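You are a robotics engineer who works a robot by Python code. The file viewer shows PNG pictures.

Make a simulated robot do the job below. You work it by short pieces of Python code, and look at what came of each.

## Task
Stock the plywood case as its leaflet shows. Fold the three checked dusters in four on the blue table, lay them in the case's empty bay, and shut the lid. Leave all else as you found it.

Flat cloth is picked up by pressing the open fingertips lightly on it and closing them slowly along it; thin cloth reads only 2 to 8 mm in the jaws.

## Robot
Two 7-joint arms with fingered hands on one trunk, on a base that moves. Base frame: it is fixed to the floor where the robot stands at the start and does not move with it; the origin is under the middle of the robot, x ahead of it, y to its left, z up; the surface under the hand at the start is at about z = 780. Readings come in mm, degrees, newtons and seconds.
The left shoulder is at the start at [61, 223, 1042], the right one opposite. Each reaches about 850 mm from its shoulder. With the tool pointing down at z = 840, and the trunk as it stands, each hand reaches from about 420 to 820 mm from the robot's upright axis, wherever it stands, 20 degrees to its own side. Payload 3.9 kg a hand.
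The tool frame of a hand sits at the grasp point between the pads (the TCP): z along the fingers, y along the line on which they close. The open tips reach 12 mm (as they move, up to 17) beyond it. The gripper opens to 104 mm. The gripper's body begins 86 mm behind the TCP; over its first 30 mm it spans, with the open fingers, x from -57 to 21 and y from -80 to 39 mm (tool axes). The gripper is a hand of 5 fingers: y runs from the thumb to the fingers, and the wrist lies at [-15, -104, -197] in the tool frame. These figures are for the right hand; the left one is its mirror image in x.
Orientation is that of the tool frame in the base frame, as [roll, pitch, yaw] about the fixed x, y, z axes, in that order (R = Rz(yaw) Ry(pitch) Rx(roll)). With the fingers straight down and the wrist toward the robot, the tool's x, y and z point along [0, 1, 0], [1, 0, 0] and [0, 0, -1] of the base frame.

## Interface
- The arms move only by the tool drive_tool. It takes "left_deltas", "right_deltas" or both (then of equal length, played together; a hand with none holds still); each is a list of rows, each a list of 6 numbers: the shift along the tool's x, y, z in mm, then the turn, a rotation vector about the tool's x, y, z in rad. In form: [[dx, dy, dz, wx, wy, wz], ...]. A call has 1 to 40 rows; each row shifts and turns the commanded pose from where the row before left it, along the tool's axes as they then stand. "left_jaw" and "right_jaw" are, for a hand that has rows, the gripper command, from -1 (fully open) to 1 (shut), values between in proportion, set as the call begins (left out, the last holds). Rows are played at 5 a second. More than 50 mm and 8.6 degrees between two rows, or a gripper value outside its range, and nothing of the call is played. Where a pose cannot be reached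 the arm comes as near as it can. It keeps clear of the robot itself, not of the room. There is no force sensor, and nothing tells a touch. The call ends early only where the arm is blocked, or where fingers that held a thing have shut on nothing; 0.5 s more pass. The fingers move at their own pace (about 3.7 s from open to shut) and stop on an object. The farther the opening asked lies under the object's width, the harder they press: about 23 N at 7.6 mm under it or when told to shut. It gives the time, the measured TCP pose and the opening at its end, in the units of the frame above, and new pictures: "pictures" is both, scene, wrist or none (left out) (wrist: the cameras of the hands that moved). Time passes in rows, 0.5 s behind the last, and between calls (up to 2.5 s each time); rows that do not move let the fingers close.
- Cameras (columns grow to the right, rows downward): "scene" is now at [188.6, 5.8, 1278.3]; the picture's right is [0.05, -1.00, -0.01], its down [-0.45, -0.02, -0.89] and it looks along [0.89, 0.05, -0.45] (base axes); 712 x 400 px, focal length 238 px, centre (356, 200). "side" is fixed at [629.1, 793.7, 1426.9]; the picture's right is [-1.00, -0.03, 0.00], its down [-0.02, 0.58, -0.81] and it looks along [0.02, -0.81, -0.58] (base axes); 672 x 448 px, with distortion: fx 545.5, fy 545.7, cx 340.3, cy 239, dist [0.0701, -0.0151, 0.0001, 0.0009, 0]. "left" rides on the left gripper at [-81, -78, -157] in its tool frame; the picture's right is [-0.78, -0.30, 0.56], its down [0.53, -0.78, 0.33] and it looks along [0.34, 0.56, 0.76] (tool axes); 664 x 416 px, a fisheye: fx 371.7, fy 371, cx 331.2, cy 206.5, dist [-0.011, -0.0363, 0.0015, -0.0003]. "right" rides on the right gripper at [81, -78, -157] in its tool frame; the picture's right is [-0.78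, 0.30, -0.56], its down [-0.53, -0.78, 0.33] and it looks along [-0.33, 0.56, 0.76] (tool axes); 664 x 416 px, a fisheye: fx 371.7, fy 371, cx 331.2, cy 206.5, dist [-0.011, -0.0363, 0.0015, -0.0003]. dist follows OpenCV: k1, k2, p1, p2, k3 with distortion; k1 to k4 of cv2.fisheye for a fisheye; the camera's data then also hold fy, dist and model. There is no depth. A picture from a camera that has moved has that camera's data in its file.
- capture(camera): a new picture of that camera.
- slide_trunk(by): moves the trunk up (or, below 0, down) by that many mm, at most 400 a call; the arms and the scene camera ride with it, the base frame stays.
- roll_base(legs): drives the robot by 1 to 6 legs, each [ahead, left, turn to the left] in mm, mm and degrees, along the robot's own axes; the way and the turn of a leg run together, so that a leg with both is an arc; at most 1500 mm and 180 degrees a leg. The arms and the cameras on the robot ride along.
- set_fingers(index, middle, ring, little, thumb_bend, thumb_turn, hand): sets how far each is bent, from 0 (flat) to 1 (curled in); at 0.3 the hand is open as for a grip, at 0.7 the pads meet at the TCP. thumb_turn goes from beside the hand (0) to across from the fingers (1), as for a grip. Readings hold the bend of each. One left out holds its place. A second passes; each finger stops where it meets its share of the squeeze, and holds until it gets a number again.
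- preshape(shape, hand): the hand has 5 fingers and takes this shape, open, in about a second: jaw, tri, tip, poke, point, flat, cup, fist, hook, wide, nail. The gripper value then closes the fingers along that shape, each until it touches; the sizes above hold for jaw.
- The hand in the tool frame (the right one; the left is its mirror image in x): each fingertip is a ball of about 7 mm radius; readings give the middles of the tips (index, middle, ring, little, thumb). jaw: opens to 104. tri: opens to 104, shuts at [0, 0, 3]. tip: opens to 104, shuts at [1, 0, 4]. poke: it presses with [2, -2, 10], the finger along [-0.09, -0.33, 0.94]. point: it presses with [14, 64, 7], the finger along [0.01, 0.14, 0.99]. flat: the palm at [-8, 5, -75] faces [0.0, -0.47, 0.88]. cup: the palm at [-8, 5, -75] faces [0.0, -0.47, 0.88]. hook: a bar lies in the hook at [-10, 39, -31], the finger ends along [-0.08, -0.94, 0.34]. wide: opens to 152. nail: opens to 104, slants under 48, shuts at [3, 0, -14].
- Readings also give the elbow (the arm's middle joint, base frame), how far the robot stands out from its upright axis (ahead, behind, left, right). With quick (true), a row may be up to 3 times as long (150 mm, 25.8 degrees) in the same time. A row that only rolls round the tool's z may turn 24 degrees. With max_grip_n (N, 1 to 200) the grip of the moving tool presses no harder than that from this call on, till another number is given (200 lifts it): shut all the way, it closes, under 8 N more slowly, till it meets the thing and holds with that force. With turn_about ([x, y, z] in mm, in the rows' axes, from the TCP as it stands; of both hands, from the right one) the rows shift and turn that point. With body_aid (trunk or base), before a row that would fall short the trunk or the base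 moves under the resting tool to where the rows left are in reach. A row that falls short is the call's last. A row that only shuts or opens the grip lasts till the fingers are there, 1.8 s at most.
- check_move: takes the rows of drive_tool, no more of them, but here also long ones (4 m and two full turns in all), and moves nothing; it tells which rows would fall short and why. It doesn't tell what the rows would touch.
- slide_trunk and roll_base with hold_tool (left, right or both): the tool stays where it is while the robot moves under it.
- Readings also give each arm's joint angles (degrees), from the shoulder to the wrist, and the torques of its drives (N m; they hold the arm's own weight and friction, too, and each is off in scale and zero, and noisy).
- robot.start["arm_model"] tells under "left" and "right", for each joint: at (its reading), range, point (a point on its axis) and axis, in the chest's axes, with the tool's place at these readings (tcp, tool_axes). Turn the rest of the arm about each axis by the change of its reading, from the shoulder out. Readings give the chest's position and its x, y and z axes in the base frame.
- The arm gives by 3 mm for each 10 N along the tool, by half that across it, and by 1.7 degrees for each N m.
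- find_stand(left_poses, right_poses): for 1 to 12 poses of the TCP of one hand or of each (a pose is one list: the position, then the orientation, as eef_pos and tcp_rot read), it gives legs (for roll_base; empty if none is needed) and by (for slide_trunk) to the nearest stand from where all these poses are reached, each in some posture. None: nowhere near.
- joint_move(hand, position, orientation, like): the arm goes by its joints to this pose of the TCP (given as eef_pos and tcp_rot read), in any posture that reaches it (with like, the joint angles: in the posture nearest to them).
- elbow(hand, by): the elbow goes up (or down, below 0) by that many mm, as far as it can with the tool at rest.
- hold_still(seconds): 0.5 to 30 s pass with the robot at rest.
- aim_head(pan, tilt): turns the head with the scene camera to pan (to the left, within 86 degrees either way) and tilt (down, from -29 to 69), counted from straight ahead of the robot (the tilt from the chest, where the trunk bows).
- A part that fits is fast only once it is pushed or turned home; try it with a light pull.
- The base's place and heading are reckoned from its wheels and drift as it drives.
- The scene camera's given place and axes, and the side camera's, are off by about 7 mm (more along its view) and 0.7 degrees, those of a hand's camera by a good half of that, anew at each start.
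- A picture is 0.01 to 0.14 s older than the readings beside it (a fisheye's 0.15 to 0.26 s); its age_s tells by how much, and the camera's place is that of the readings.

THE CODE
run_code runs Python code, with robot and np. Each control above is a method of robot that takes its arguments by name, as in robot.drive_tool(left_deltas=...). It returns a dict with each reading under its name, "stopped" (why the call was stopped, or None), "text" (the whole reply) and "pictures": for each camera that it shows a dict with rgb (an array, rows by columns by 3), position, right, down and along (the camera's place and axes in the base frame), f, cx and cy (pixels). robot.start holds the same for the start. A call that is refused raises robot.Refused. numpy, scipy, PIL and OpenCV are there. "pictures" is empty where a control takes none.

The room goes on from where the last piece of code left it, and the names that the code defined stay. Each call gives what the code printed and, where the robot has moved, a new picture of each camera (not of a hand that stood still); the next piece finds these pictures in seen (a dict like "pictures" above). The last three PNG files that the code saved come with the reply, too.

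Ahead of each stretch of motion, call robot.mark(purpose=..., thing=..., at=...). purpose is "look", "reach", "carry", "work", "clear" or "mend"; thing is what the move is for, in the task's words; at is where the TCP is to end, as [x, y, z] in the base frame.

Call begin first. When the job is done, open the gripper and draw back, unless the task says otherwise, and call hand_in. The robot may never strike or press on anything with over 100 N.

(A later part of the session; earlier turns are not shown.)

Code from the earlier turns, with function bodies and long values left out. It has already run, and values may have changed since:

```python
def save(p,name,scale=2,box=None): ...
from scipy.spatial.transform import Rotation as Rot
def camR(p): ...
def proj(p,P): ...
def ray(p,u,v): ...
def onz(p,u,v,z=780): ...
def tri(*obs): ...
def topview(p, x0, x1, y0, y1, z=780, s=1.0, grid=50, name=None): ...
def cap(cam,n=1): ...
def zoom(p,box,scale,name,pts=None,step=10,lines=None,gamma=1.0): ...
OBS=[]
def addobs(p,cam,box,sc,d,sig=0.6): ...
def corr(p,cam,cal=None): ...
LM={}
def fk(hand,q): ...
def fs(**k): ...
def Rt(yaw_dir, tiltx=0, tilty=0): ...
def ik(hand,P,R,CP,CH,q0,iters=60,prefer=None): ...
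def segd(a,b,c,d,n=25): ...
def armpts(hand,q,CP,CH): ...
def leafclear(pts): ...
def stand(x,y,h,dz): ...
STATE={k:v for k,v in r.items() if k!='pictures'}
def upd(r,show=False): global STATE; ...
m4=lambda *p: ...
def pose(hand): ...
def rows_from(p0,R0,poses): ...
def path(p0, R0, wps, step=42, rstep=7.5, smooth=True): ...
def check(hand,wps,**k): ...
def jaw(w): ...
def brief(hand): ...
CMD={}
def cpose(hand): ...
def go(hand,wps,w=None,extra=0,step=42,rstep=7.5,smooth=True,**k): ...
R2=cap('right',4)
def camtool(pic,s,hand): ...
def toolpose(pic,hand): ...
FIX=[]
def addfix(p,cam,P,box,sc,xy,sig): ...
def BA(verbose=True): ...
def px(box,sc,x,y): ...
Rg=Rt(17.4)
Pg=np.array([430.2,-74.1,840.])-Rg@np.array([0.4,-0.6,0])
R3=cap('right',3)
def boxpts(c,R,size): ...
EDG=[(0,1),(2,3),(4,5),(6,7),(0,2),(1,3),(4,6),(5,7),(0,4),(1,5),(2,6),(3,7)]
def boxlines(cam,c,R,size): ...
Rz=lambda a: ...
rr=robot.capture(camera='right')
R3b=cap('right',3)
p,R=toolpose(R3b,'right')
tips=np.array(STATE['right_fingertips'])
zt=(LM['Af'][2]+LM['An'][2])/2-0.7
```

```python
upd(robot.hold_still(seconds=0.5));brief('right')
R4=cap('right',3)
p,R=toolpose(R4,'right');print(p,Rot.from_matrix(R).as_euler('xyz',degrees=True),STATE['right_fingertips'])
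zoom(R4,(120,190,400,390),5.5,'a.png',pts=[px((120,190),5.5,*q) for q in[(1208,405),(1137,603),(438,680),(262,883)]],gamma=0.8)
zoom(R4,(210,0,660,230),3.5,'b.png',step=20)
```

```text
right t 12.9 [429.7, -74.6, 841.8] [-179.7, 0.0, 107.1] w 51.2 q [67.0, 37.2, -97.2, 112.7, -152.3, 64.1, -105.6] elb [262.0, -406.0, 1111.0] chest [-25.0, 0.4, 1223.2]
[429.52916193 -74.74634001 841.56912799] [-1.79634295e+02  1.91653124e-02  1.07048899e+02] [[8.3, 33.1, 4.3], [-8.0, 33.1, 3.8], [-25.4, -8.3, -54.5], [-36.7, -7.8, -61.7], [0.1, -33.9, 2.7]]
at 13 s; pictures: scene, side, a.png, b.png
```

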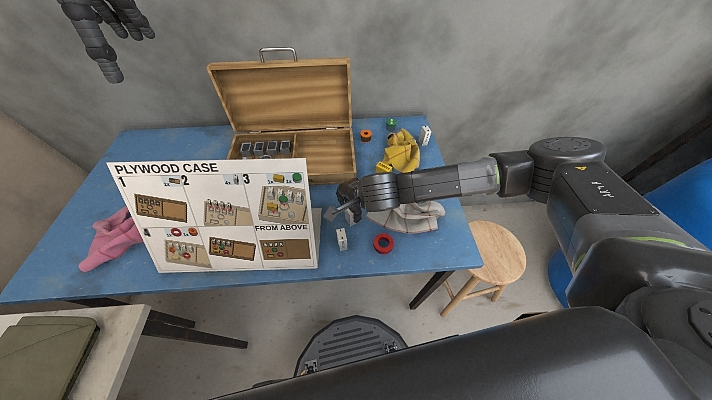

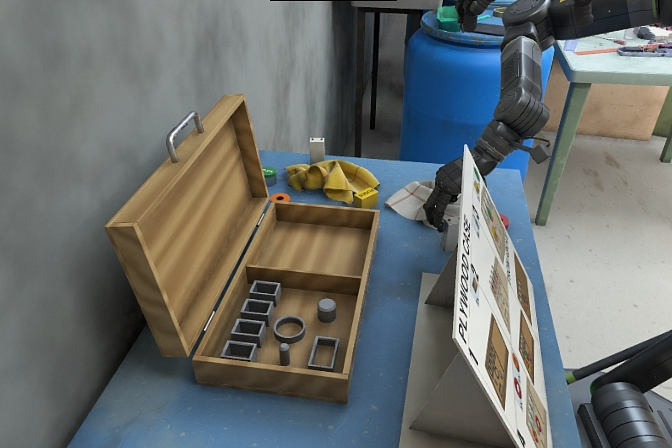

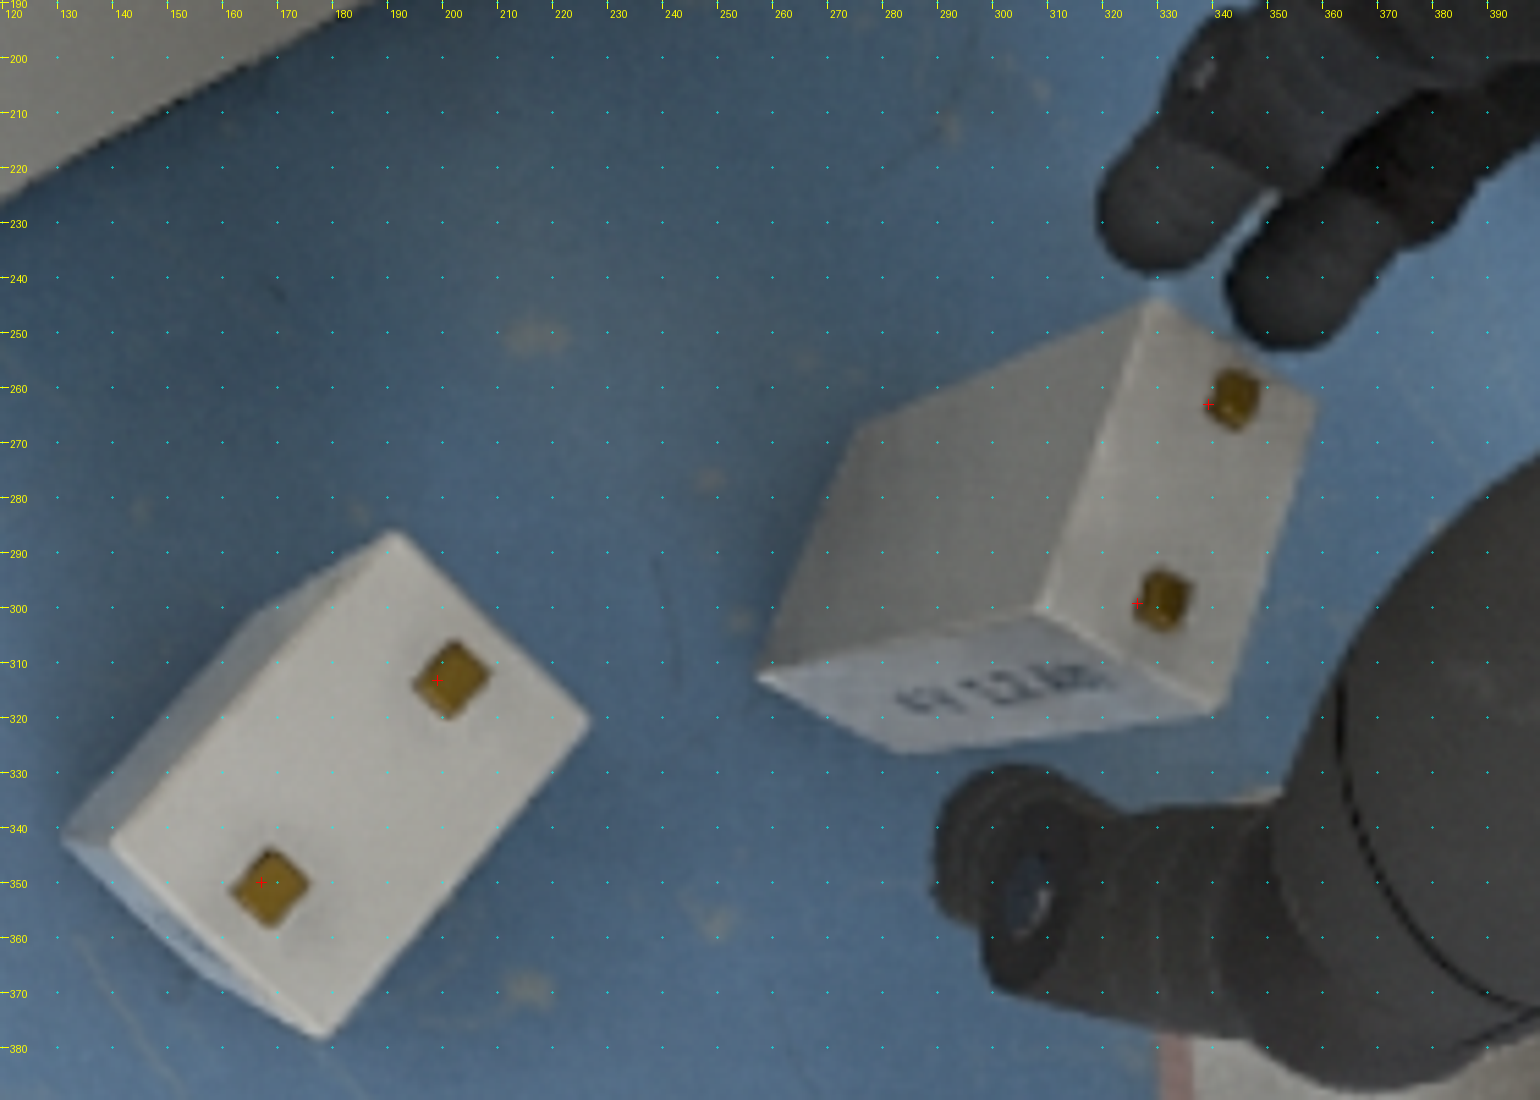

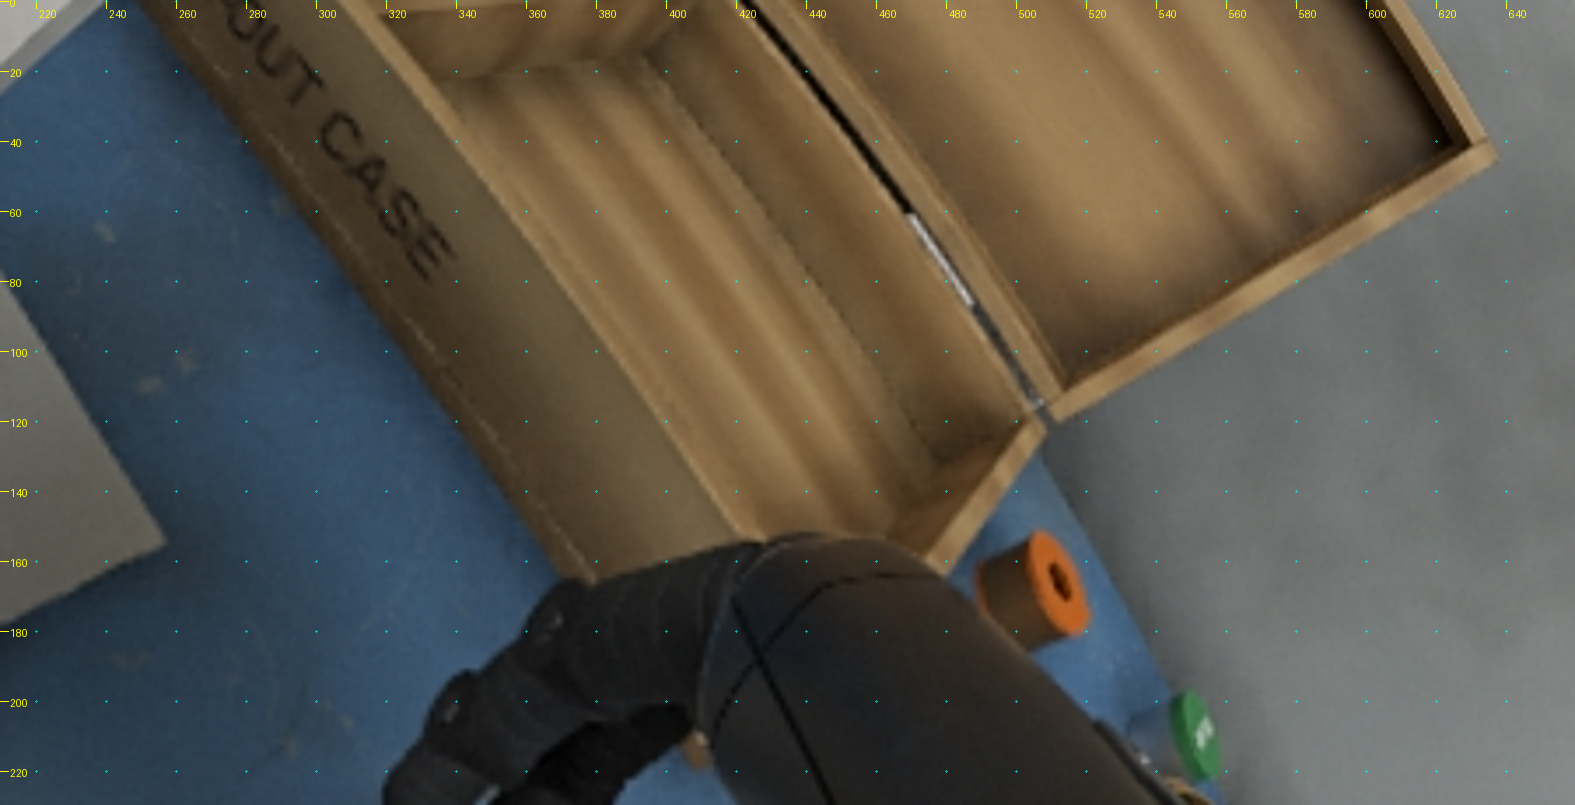

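```python
OBS[:]=[o for o in OBS if o[0] is not R3b]; FIX[:]=[f for f in FIX if f[0] is not R3b]
OBS[:]=[(o if o[0] is not R2 else o[:5]+(1.5,)) for o in OBS]
addobs(R4,'right',(120,190),5.5,dict(Af=(1233,399),An=(1163,600),Bf=(451,679),Bn=(270,887)),0.4)
addobs(R4,'right',(210,0),3.5,dict(lfB=(167,542),BRt=(1046,432),spool=(1060,580),tin=(1198,736)),0.7)
addfix(R4,'right',p+R@tips[0],(120,190),5.5,(1160,211),2.0);addfix(R4,'right',p+R@tips[1],(120,190),5.5,(1290,288),2.0)
BA()
zt=(LM['Af'][2]+LM['An'][2])/2-0.7
for pic,box,sc,cs,bs in((R4,(120,190),5.5,[(1156,295),(1321,403),(1222,713),(1038,608)],[(755,678),(893,754)]),):
    c=corr(pic,'right')
    P=np.array([onz(c,*px(box,sc,*q),zt) for q in cs]); print(P.mean(0).round(1),[np.linalg.norm(P[i]-P[i-1]).round(1) for i in range(4)],np.degrees(np.arctan2(*(P[0]+P[1]-P[2]-P[3])[1::-1])))
    for top,b in((P[3],bs[0]),(P[2],bs[1])):
        zs=np.arange(760,800,0.25); e=[np.linalg.norm(proj(c,[top[0],top[1],z])[0]-px(box,sc,*b)) for z in zs]; print('bottom z',zs[np.argmin(e)],min(e))
    print('in tool',R.T@(P.mean(0)-p))
```

```text
scene [1.  1.  3.2] [ 0.25 -0.21  0.52]
side [-0.2  3.1  1.9] [-0.08  0.27 -0.28]
left [-4.4 -2.3  8.7] [-0.67  0.05  0.08]
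right [-1.5 -5.4 -2.1] [ 0.18  0.12 -0.3 ]
Af [441.5 -71.3 848.1] [0.9 0.6 1.3]
An [420.3 -77.5 848.6] [1.  0.7 1.6]
BLt [846.8 273.1 834.7] [1.8 1.2 1.7]
BRt [ 790.4 -151.6  832.3] [1.6 1.  1.5]
Bf [369.5 -35.1 848.6] [0.8 0.6 2.2]
Bn [347.5 -35.7 849.4] [0.7 0.6 2.3]
Cf [ 723.9 -415.5  846. ] [1.8 1.9 2.1]
Cn [ 702.6 -417.   845.7] [1.8 1.9 2.1]
FLb [629.  302.8 783.4] [1.4 1.1 1.7]
FLt [628.6 303.4 836.2] [1.4 1.  1.6]
FRb [ 571.1 -121.3  786.3] [1.6 1.  2.7]
FRt [ 570.7 -121.   834.3] [1.2 0.9 1.8]
S1 [789.5 239.2 816.7] [1.6 1.1 1.6]
S2 [783.  192.6 817.4] [1.6 1.  1.6]
S3 [776.7 146.1 817.3] [1.6 1.  1.6]
S4 [770.   99.3 817.4] [1.6 0.9 1.6]
fh [664.9 228.3 805.3] [1.4 1.  1.6]
fuse [ 595.4 -223.1  814.1] [1.3 1.3 2.1]
lfB [493.1   7.  783.1] [1.1 0.6 1.5]
lfL [ 528.9  427.8 1046.6] [1.5 1.6 1.3]
lfR [ 453.1   14.3 1045.4] [0.8 0.6 1.2]
peg [663.6 137.8 819. ] [1.4 0.9 1.7]
pin [721.8 237.7 826.7] [1.5 1.  1.6]
ring [722.1 175.3 803.3] [1.5 1.  1.6]
spool [ 780.9 -204.5  807.6] [1.6 1.1 1.5]
tFR [ 219.6 -401.   778.2] [1.  3.4 3.8]
tin [ 822.2 -319.8  809.7] [1.8 1.6 1.7]
w1 [ 493.1 -252.9  795.2] [1.2 1.2 2.1]
w2 [ 389.7 -167.2  781.7] [1.1 1.2 3.4]
w3 [ 354.4 -227.   784.7] [1.3 1.7 3.9]
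w4 [ 406.  -237.3  802.7] [1.5 1.7 3.7]
w5 [ 380.4 -300.6  813.3] [1.4 2.  3.6]
big scene FRb [-1.   1.2]
big side lfR [-1.5 -0.3]
big right An [-1.7 -0. ]
rms 0.5044263219503687 fix [[0.1, -0.8], [0.1, 0.9], [0.9, 0.1], [-0.7, 0.3]]
[430.2 -74.1 847.6] [np.float64(33.6), np.float64(21.2), np.float64(33.9), np.float64(21.4)] 16.968474852844874
bottom z 783.25 1.3950644707164706
bottom z 780.25 0.19403212150931853
in tool [ 0.46000665  0.77408434 -6.07419528]
at 13 s; pictures: none, as the robot has not moved
```

```python
p0,R0_=cpose('right')
go('right',[(p0+[1,0.3,-2],R0_)],w=0,extra=4,max_grip_n=14)
print(STATE['right_fingertips'])
robot.mark(purpose="carry", thing="first battery", at=[789,239,900])
p0,R0_=cpose('right')
go('right',[(p0+[0,0,25],R0_,12),([470,-105,960],Rt(12),35)],extra=2)
print(STATE['right_fingertips'])
R5=cap('right',3)
zoom(R5,(240,190,400,370),6,'a.png',gamma=0.8)
```

```text
right t 14.4 [430.4, -74.3, 839.8] [-179.7, 0.0, 107.1] w 30.8 q [66.8, 37.1, -97.2, 112.3, -152.5, 63.9, -105.6] elb [262.0, -405.0, 1110.0] chest [-25.1, 0.4, 1223.2]
  rows 5 err [-1.5 -0.3  1.8] [0.3 0.  0.3]
[[9.0, 20.8, 3.8], [-8.5, 21.9, 3.3], [-25.4, -6.4, -57.9], [-36.1, -8.0, -63.7], [0.0, -23.3, 2.7]]
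right t 17.0 [468.6, -105.1, 960.9] [179.9, 0.1, 101.8] w 29.6 q [80.1, 41.8, -89.6, 115.9, -134.4, 71.8, -111.1] elb [267.0, -426.0, 1176.0] chest [-24.7, 0.2, 1223.2]
  rows 8 err [-1.4 -0.1  0.9] [-0.1 -0.1  0.2]
[[8.8, 20.7, 4.4], [-9.0, 20.8, 2.6], [-25.6, -4.3, -65.9], [-37.2, -6.3, -70.5], [-0.4, -24.0, 3.6]]
at 17 s; pictures: scene, right, side, a.png
```

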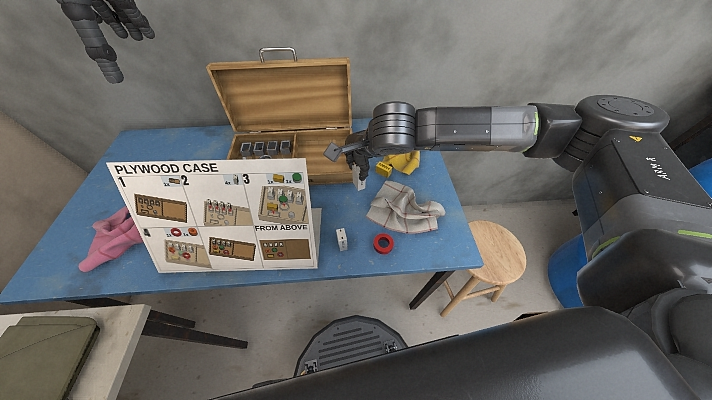

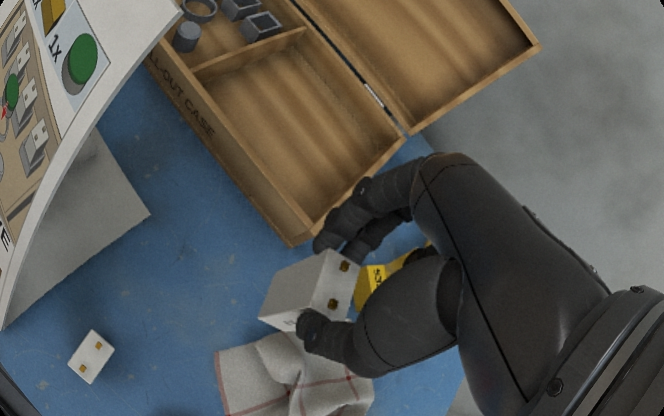

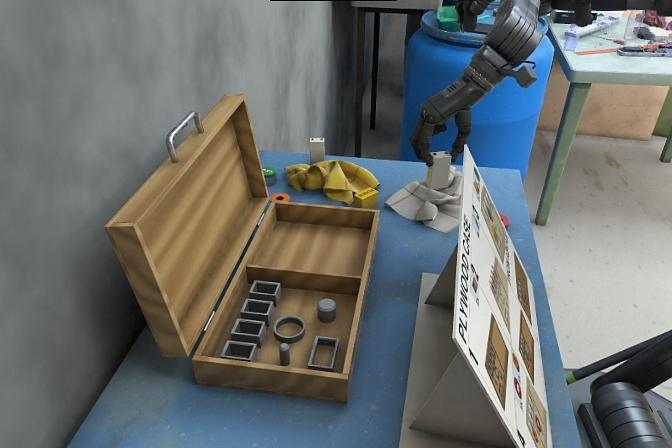

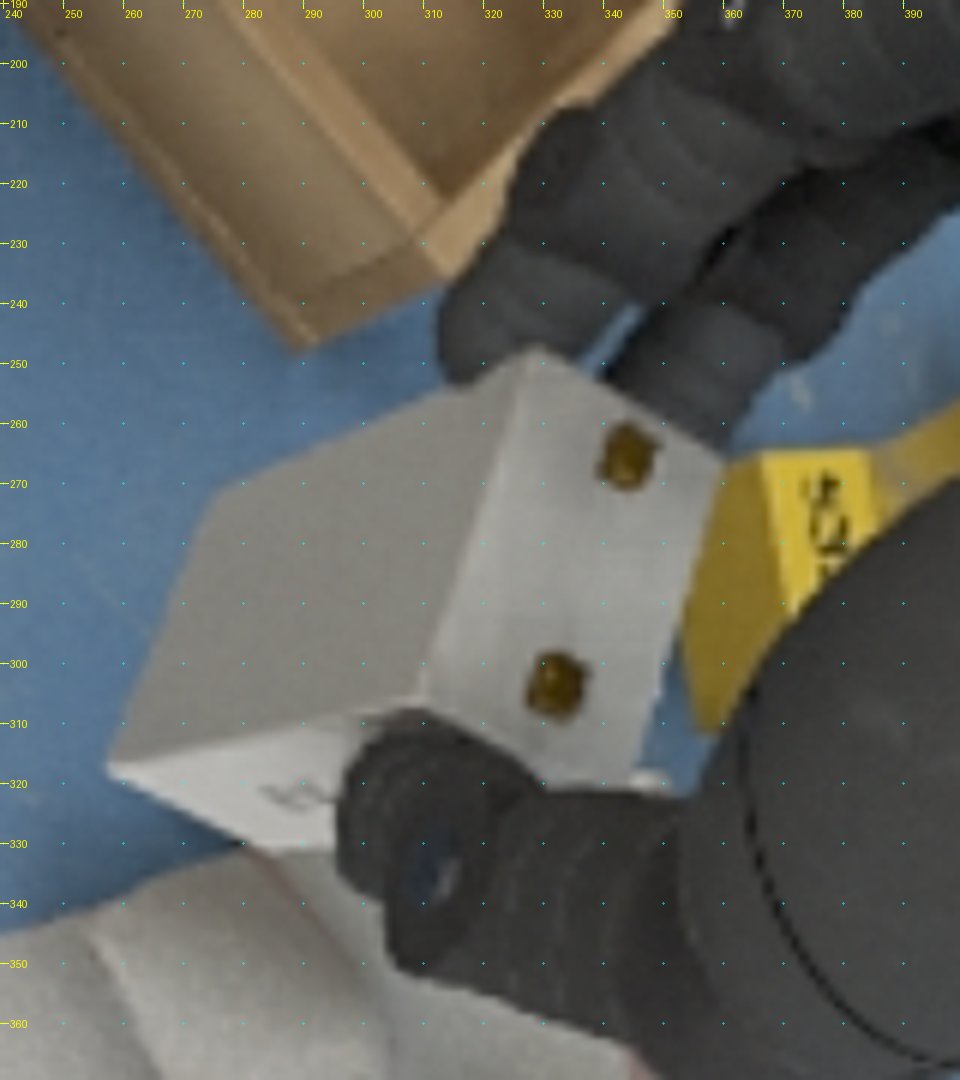

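```python
CHu=np.array(STATE['chest axes']).T;CPu=np.array(STATE['chest position'])
def stand(x,y,h,dz=0):
    Z=Rz(h); return Z@(CPu+[3.8,-2.2,dz])+[x,y,0], Z@CHu
def torobot(S,P,yw):
    # the same pose as seen from the present stand
    q=Rz(-S[2])@(np.array(P,float)-[S[0],S[1],0])+[-3.8,2.2,0]
    return [float(v) for v in q]+[180,0,90+yw-S[2]]
T={'S1':([789,239,847],-8),'S4':([770,99,847],-8),'B':([358,-35,840],1.5),'C':([713,-416,840],4),'fuse':([595,-223,805],-35),'tin':([822,-320,802],-25),'spool':([781,-204,800],-15),'ring':([335,-155,795],-40),'pin':([722,238,812],0),'fh':([665,228,815],-8)}
q0=STATE['right_joint angles']
for S in[(150,150,10),(165,130,5),(165,110,10),(175,150,0),(150,100,18)]:
    cp,ch=stand(*S); print(S)
    for k,(P,yw) in T.items():
        q,ok=ik('right',P,Rt(yw),cp,ch,q0); pts=armpts('right',q,cp,ch)
        f=robot.find_stand(right_poses=[torobot(S,P,yw)])['text'].replace('\n',' ')
        print('  ',k,ok,q.round(0),pts[3].round(0),round(leafclear(pts)),f)
```

```text
(150, 150, 10)
   S1 True [  72.    0.  -90.   46. -141.   65. -102.] [ 508.    2. 1116.] 87 legs: [[75.0, 75.0, 0.0]] by: 0.0
   S4 True [  71.   27.  -90.   77. -143.   67.  -98.] [ 507. -149. 1119.] 140 legs: [] by: -100.0
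   B False [  71.   23. -145.  142. -162.  112.  -30.] [ 505. -133. 1103.] 98 legs: [[-75.0, -75.0, 0.0]] by: 0.0
   C False [  88.   77. -126.   69.  -90.   15. -170.] [ 348. -365. 1207.] 313 legs: [[75.0, -75.0, 0.0]] by: 0.0
   fuse True [  58.   77.  -97.  113. -157.   64.  -70.] [ 336. -366. 1171.] 200 legs: [] by: 0.0
   tin True [  66.   51.  -93.   42. -112.   33. -135.] [ 448. -271. 1129.] 258 legs: [[75.0, 0.0, 0.0]] by: -100.0
   spool True [  66.   56.  -93.   71. -135.   40. -113.] [ 428. -295. 1138.] 274 legs: [] by: -100.0
   ring False [  66.   50. -145.  142. -162.  108.  -10.] [ 438. -275. 1116.] 185 legs: [] by: 0.0
   pin True [  67.    9.  -93.   67. -148.   67.  -96.] [ 506.  -47. 1092.] 80 legs: [] by: -100.0
   fh True [  65.   11.  -93.   80. -151.   81.  -82.] [ 502.  -62. 1082.] 64 legs: [] by: 0.0
(165, 130, 5)
   S1 True [  71.  -11.  -90.   36. -141.   63. -105.] [ 493.   14. 1117.] 82 legs: [[150.0, 0.0, 0.0]] by: 0.0
   S4 True [  71.   18.  -91.   73. -144.   68.  -99.] [ 506. -150. 1114.] 139 legs: [] by: -100.0
   B False [  72.   16. -145.  142. -162.  111.  -31.] [ 504. -148. 1107.] 111 legs: [[-75.0, -75.0, 0.0]] by: 0.0
   C False [  91.   71. -129.   70.  -88.   15. -170.] [ 350. -386. 1210.] 325 legs: [] by: -200.0
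   fuse True [  58.   70.  -96.  113. -157.   69.  -72.] [ 338. -383. 1151.] 200 legs: [] by: 0.0
   tin True [  67.   45.  -92.   44. -119.   36. -131.] [ 445. -290. 1125.] 275 legs: [] by: -200.0
   spool True [  66.   49.  -93.   72. -137.   44. -112.] [ 429. -310. 1127.] 282 legs: [] by: -100.0
   ring False [  66.   43. -145.  142. -162.  110.  -10.] [ 438. -287. 1103.] 196 legs: [] by: 0.0
   pin True [  67.   -1.  -94.   61. -148.   66.  -98.] [ 497.  -44. 1090.] 73 legs: [[75.0, 0.0, 0.0]] by: 0.0
   fh True [  65.    2.  -94.   75. -151.   80.  -84.] [ 495.  -61. 1079.] 60 legs: [] by: -100.0
(165, 110, 10)
   S1 True [  71.   -6.  -90.   40. -142.   66. -101.] [ 5.120e+02 -1.000e+00  1.116e+03] 90 legs: [[75.0, 0.0, 0.0]] by: -100.0
   S4 True [  70.   22.  -91.   76. -144.   70.  -95.] [ 526. -162. 1115.] 152 legs: [] by: -100.0
   B False [  70.   16. -145.  142. -162.  113.  -26.] [ 522. -136. 1094.] 104 legs: [[-75.0, -75.0, 0.0]] by: 0.0
   C False [  90.   79. -127.   75.  -90.   16. -170.] [ 355. -409. 1210.] 317 legs: [] by: -100.0
   fuse True [  57.   73.  -97.  117. -159.   71.  -66.] [ 365. -397. 1158.] 200 legs: [] by: 0.0
   tin True [  66.   54.  -93.   56. -125.   38. -119.] [ 452. -325. 1135.] 289 legs: [] by: -200.0
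   spool True [  65.   55.  -93.   78. -141.   46. -105.] [ 445. -332. 1134.] 292 legs: [] by: -100.0
   ring False [  60.   39. -145.  142. -162.  113.   -1.] [ 468. -267. 1075.] 196 legs: [[-75.0, 0.0, 0.0]] by: 0.0
   pin True [  67.    2.  -93.   63. -148.   69.  -95.] [ 515.  -51. 1089.] 87 legs: [[75.0, 0.0, 0.0]] by: 0.0
   fh True [  65.    5.  -94.   76. -151.   83.  -81.] [ 513.  -64. 1079.] 69 legs: [] by: -100.0
(175, 150, 0)
   S1 True [  71.  -13.  -91.   37. -141.   62. -107.] [ 488.   19. 1116.] 79 legs: [[150.0, 0.0, 0.0]] by: 0.0
   S4 True [  71.   15.  -91.   72. -144.   66. -102.] [ 494. -143. 1113.] 131 legs: [] by: -100.0
   B False [  76.   19. -145.  142. -162.  105.  -37.] [ 491. -170. 1127.] 117 legs: [[-75.0, 75.0, 0.0]] by: 0.0
   C False [  93.   65. -132.   66.  -87.   14. -170.] [ 343. -367. 1215.] 325 legs: [[75.0, -75.0, 0.0]] by: 0.0
   fuse True [  60.   67.  -95.  111. -156.   66.  -77.] [ 317. -369. 1145.] 200 legs: [] by: 0.0
   tin True [  68.   37.  -90.   35. -113.   35. -141.] [ 443. -258. 1117.] 255 legs: [[75.0, 0.0, 0.0]] by: -100.0
   spool True [  67.   44.  -93.   67. -134.   42. -118.] [ 419. -291. 1123.] 272 legs: [] by: -100.0
   ring False [  70.   46. -145.  142. -162.  105.  -18.] [ 409. -302. 1125.] 191 legs: [] by: 0.0
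   pin True [  67.   -3.  -94.   62. -148.   66.  -99.] [ 489.  -40. 1088.] 65 legs: [[75.0, 0.0, 0.0]] by: 0.0
   fh True [  65.    1.  -95.   76. -152.   80.  -86.] [ 486.  -59. 1078.] 53 legs: [] by: -100.0
(150, 100, 18)
   S1 True [  72.    4.  -89.   47. -142.   68.  -98.] [ 531.  -13. 1116.] 102 legs: [[75.0, 75.0, 0.0]] by: 0.0
   S4 True [  70.   31.  -90.   80. -144.   72.  -92.] [ 542. -168. 1120.] 162 legs: [] by: 0.0
   B False [  68.   20. -145.  142. -162.  113.  -21.] [ 535. -119. 1089.] 93 legs: [[-75.0, -75.0, 0.0]] by: 0.0
   C False [  71.   89. -107.   77.  -92.   17. -170.] [ 355. -415. 1210.] 306 legs: [] by: -100.0
   fuse True [  55.   81.  -99.  120. -159.   70.  -60.] [ 390. -396. 1178.] 200 legs: [] by: 0.0
   tin True [  64.   64.  -95.   61. -126.   37. -113.] [ 462. -336. 1150.] 288 legs: [] by: -200.0
   spool True [  63.   64.  -93.   82. -142.   45. -100.] [ 459. -339. 1149.] 289 legs: [] by: 0.0
   ring False [  58.   43. -145.  142. -162.  113.    5.] [ 491. -252. 1074.] 190 legs: [[75.0, 0.0, 0.0]] by: 0.0
   pin True [  67.   11.  -92.   66. -148.   70.  -92.] [ 532.  -56. 1092.] 102 legs: [] by: -100.0
   fh True [  65.   12.  -92.   79. -151.   84.  -78.] [ 529.  -66. 1082.] 73 legs: [] by: -100.0
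at 17 s; pictures: scene, side
```

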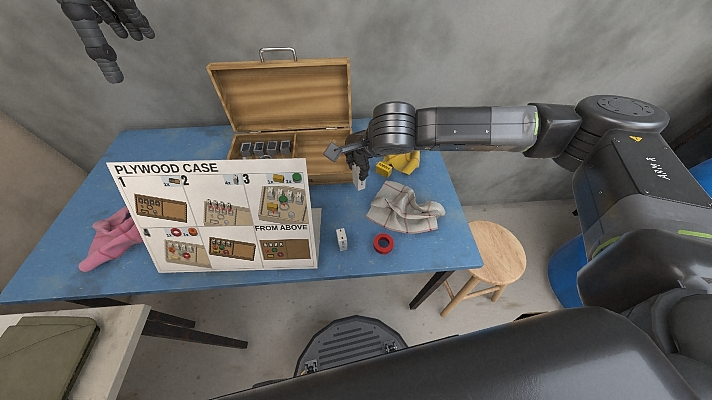

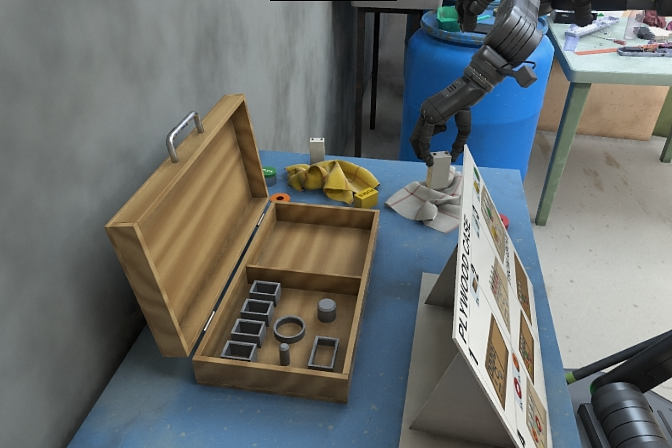

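```python
go('right',[([550,-125,990],Rt(-26))])
r=upd(robot.roll_base(legs=[[164,133,18]]),True); CMD.clear()
S5=cap('scene',3);L2=cap('left',3);R6=cap('right',3);SD3=cap('side',3)
save(S5,'a.png',2.2);save(L2,'b.png',2);save(R6,'c.png',2)
```

```text
right t 18.5 [549.1, -125.1, 991.3] [-179.8, -0.2, 63.7] w 29.6 q [83.3, 28.8, -85.9, 95.6, -133.3, 92.4, -88.3] elb [308.0, -363.0, 1187.0] chest [-24.0, 0.9, 1223.3]
  rows 6 err [-0.9 -0.1  1.3] [0.2 0.2 0.3]
clock: 20.9
left_eef_pos: [511.9, 481.3, 1273.1]
left_tcp_rot: [-179.8, 0.2, 108.1]
left_grip_width: 103.6
left_shape: jaw
left_bend: [0.3, 0.3, 0.3, 0.3, 0.3, 0.97]
left_fingertips: [[-6.1, 57.6, 2.0], [10.9, 59.1, 4.9], [28.2, 59.8, -0.6], [42.5, 56.7, -19.1], [-0.1, -58.5, 1.1]]
left_joint angles: [101.0, 41.7, -54.4, 104.7, 74.4, -110.7, 54.0]
left_joint torques: [15.07, -0.64, 5.86, -1.1, -0.65, 0.57, 0.12]
left_elbow: [257.0, 644.0, 1280.0]
right_eef_pos: [700.8, 205.8, 991.1]
right_tcp_rot: [-180.0, 0.0, 82.1]
right_grip_width: 29.8
right_shape: tri
right_bend: [0.59, 0.59, 1.0, 1.0, 0.57, 1.0]
right_fingertips: [[8.8, 20.7, 4.4], [-9.2, 22.0, 3.0], [-25.3, -4.2, -65.9], [-37.2, -6.3, -70.5], [-0.4, -24.0, 3.6]]
right_joint angles: [83.3, 28.7, -86.1, 95.8, -133.5, 92.5, -88.3]
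right_joint torques: [16.56, 0.51, 7.4, 0.31, -0.68, 0.01, 0.11]
right_elbow: [547.0, -95.0, 1187.0]
trunk travel left (down, up): [-337.0, 54.0]
robot x, y, heading: [139.7, 154.4, 18.2]
stands out: [600.0, 340.0, 510.0, 430.0]
chest position: [117.7, 147.2, 1223.3]
chest axes: [[0.9503, 0.3111, -0.0136], [-0.3111, 0.9504, -0.0004], [0.0128, 0.0046, 0.9999]]
head pan, tilt: [-11.9, 54.9]
at 21 s; pictures: scene, right, left, side, a.png, b.png, c.png
```

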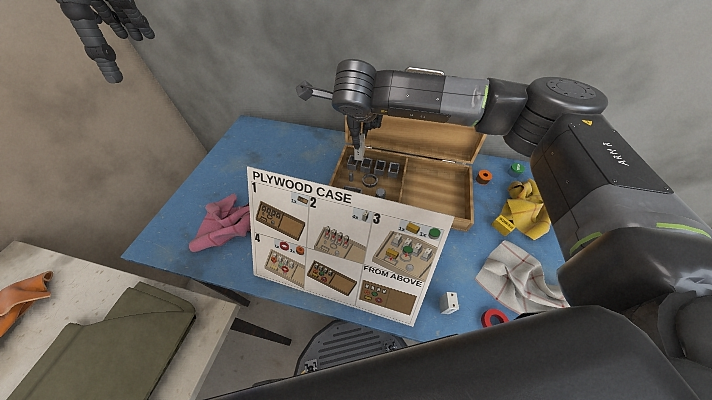

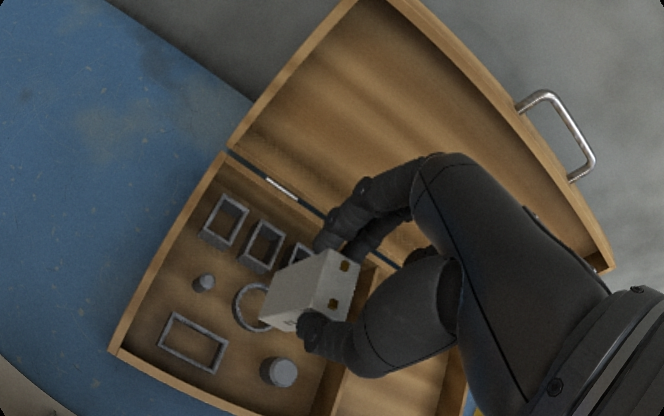

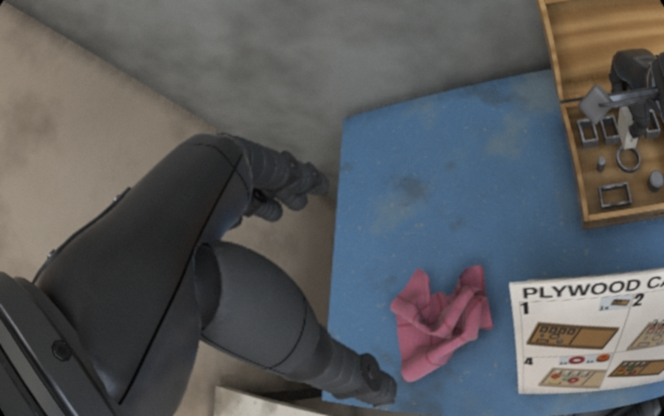

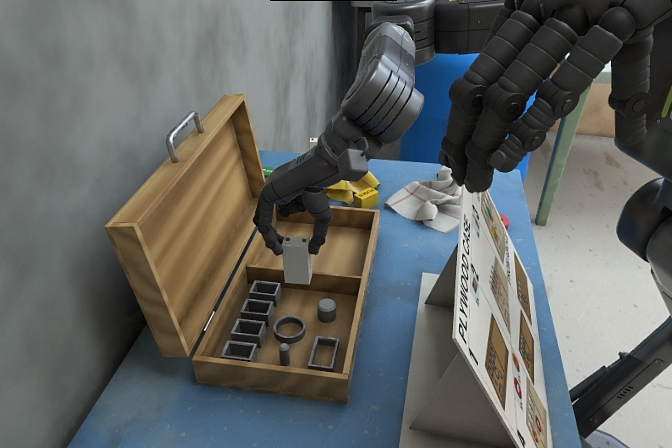

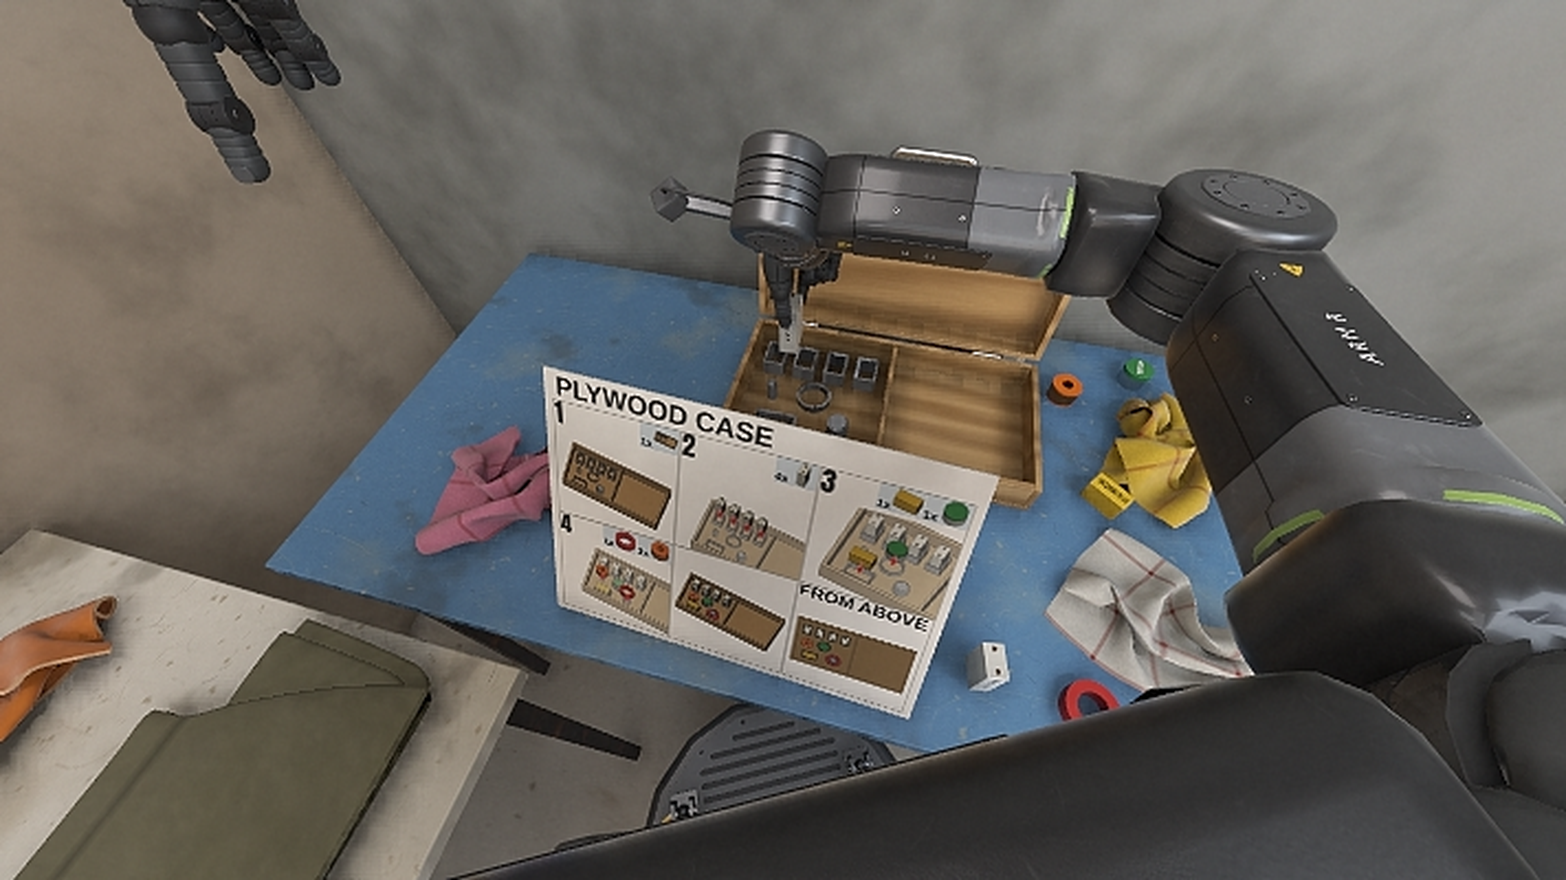

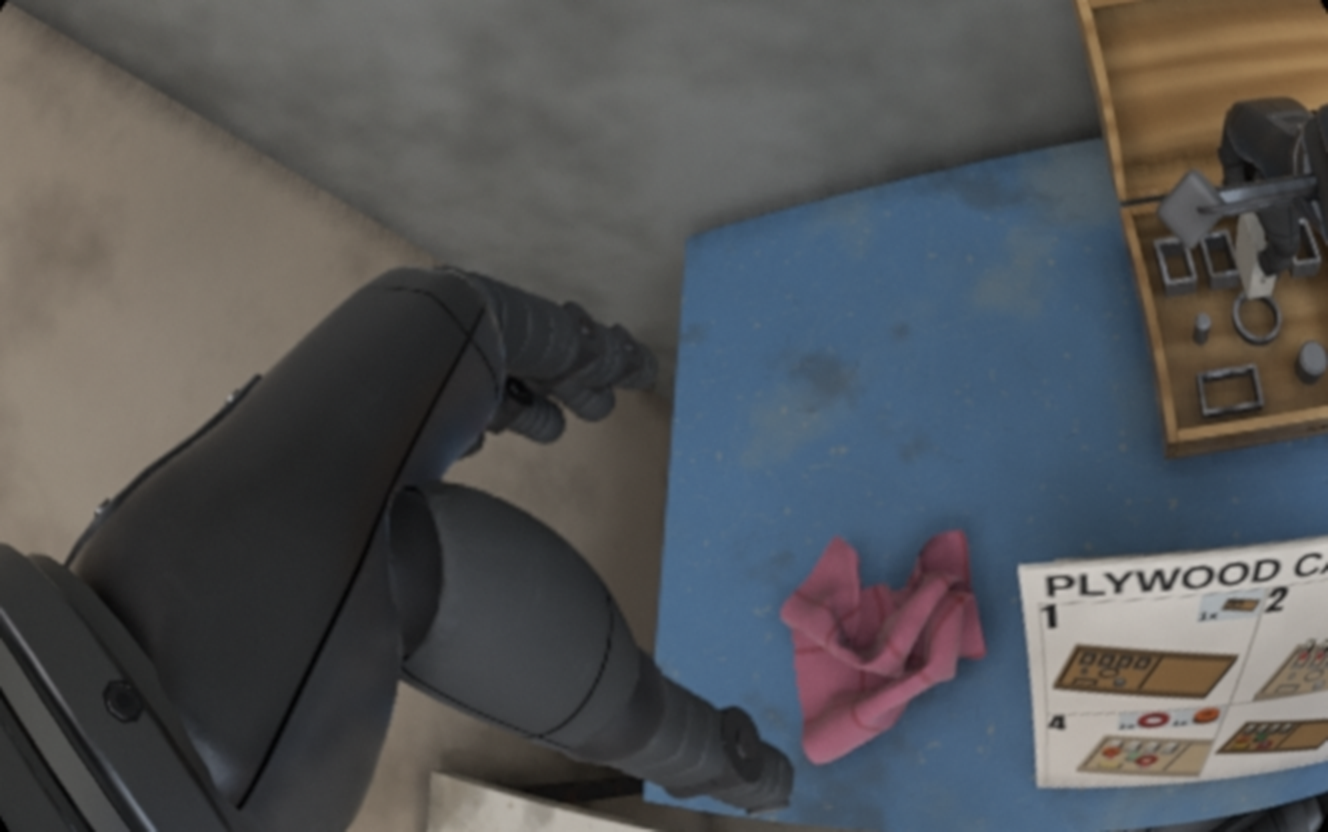

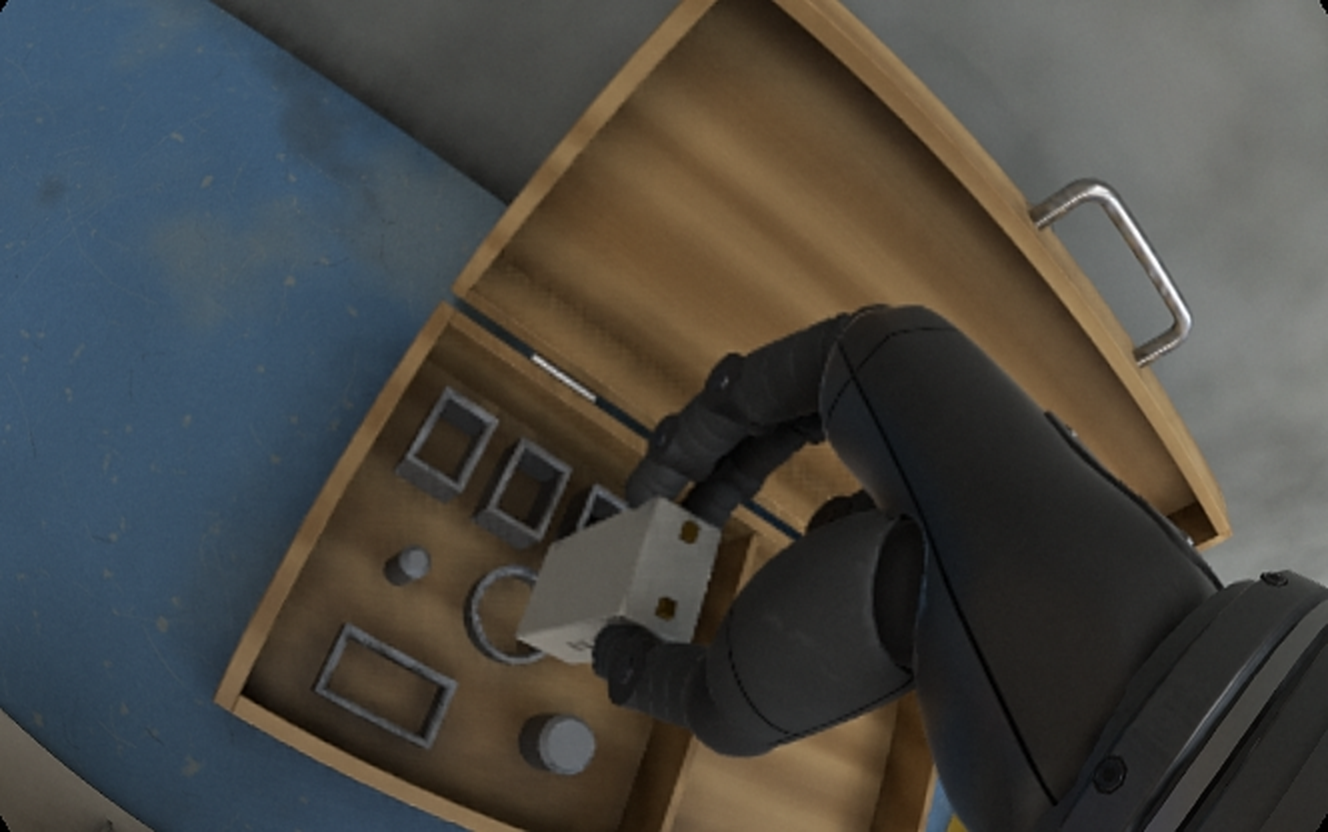

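```python
zoom(R6,(100,140,320,400),5.5,'a.png',gamma=0.8)
zoom(SD3,(240,170,380,300),7,'b.png',gamma=0.8)
```

```text
at 21 s; pictures: a.png, b.png
```

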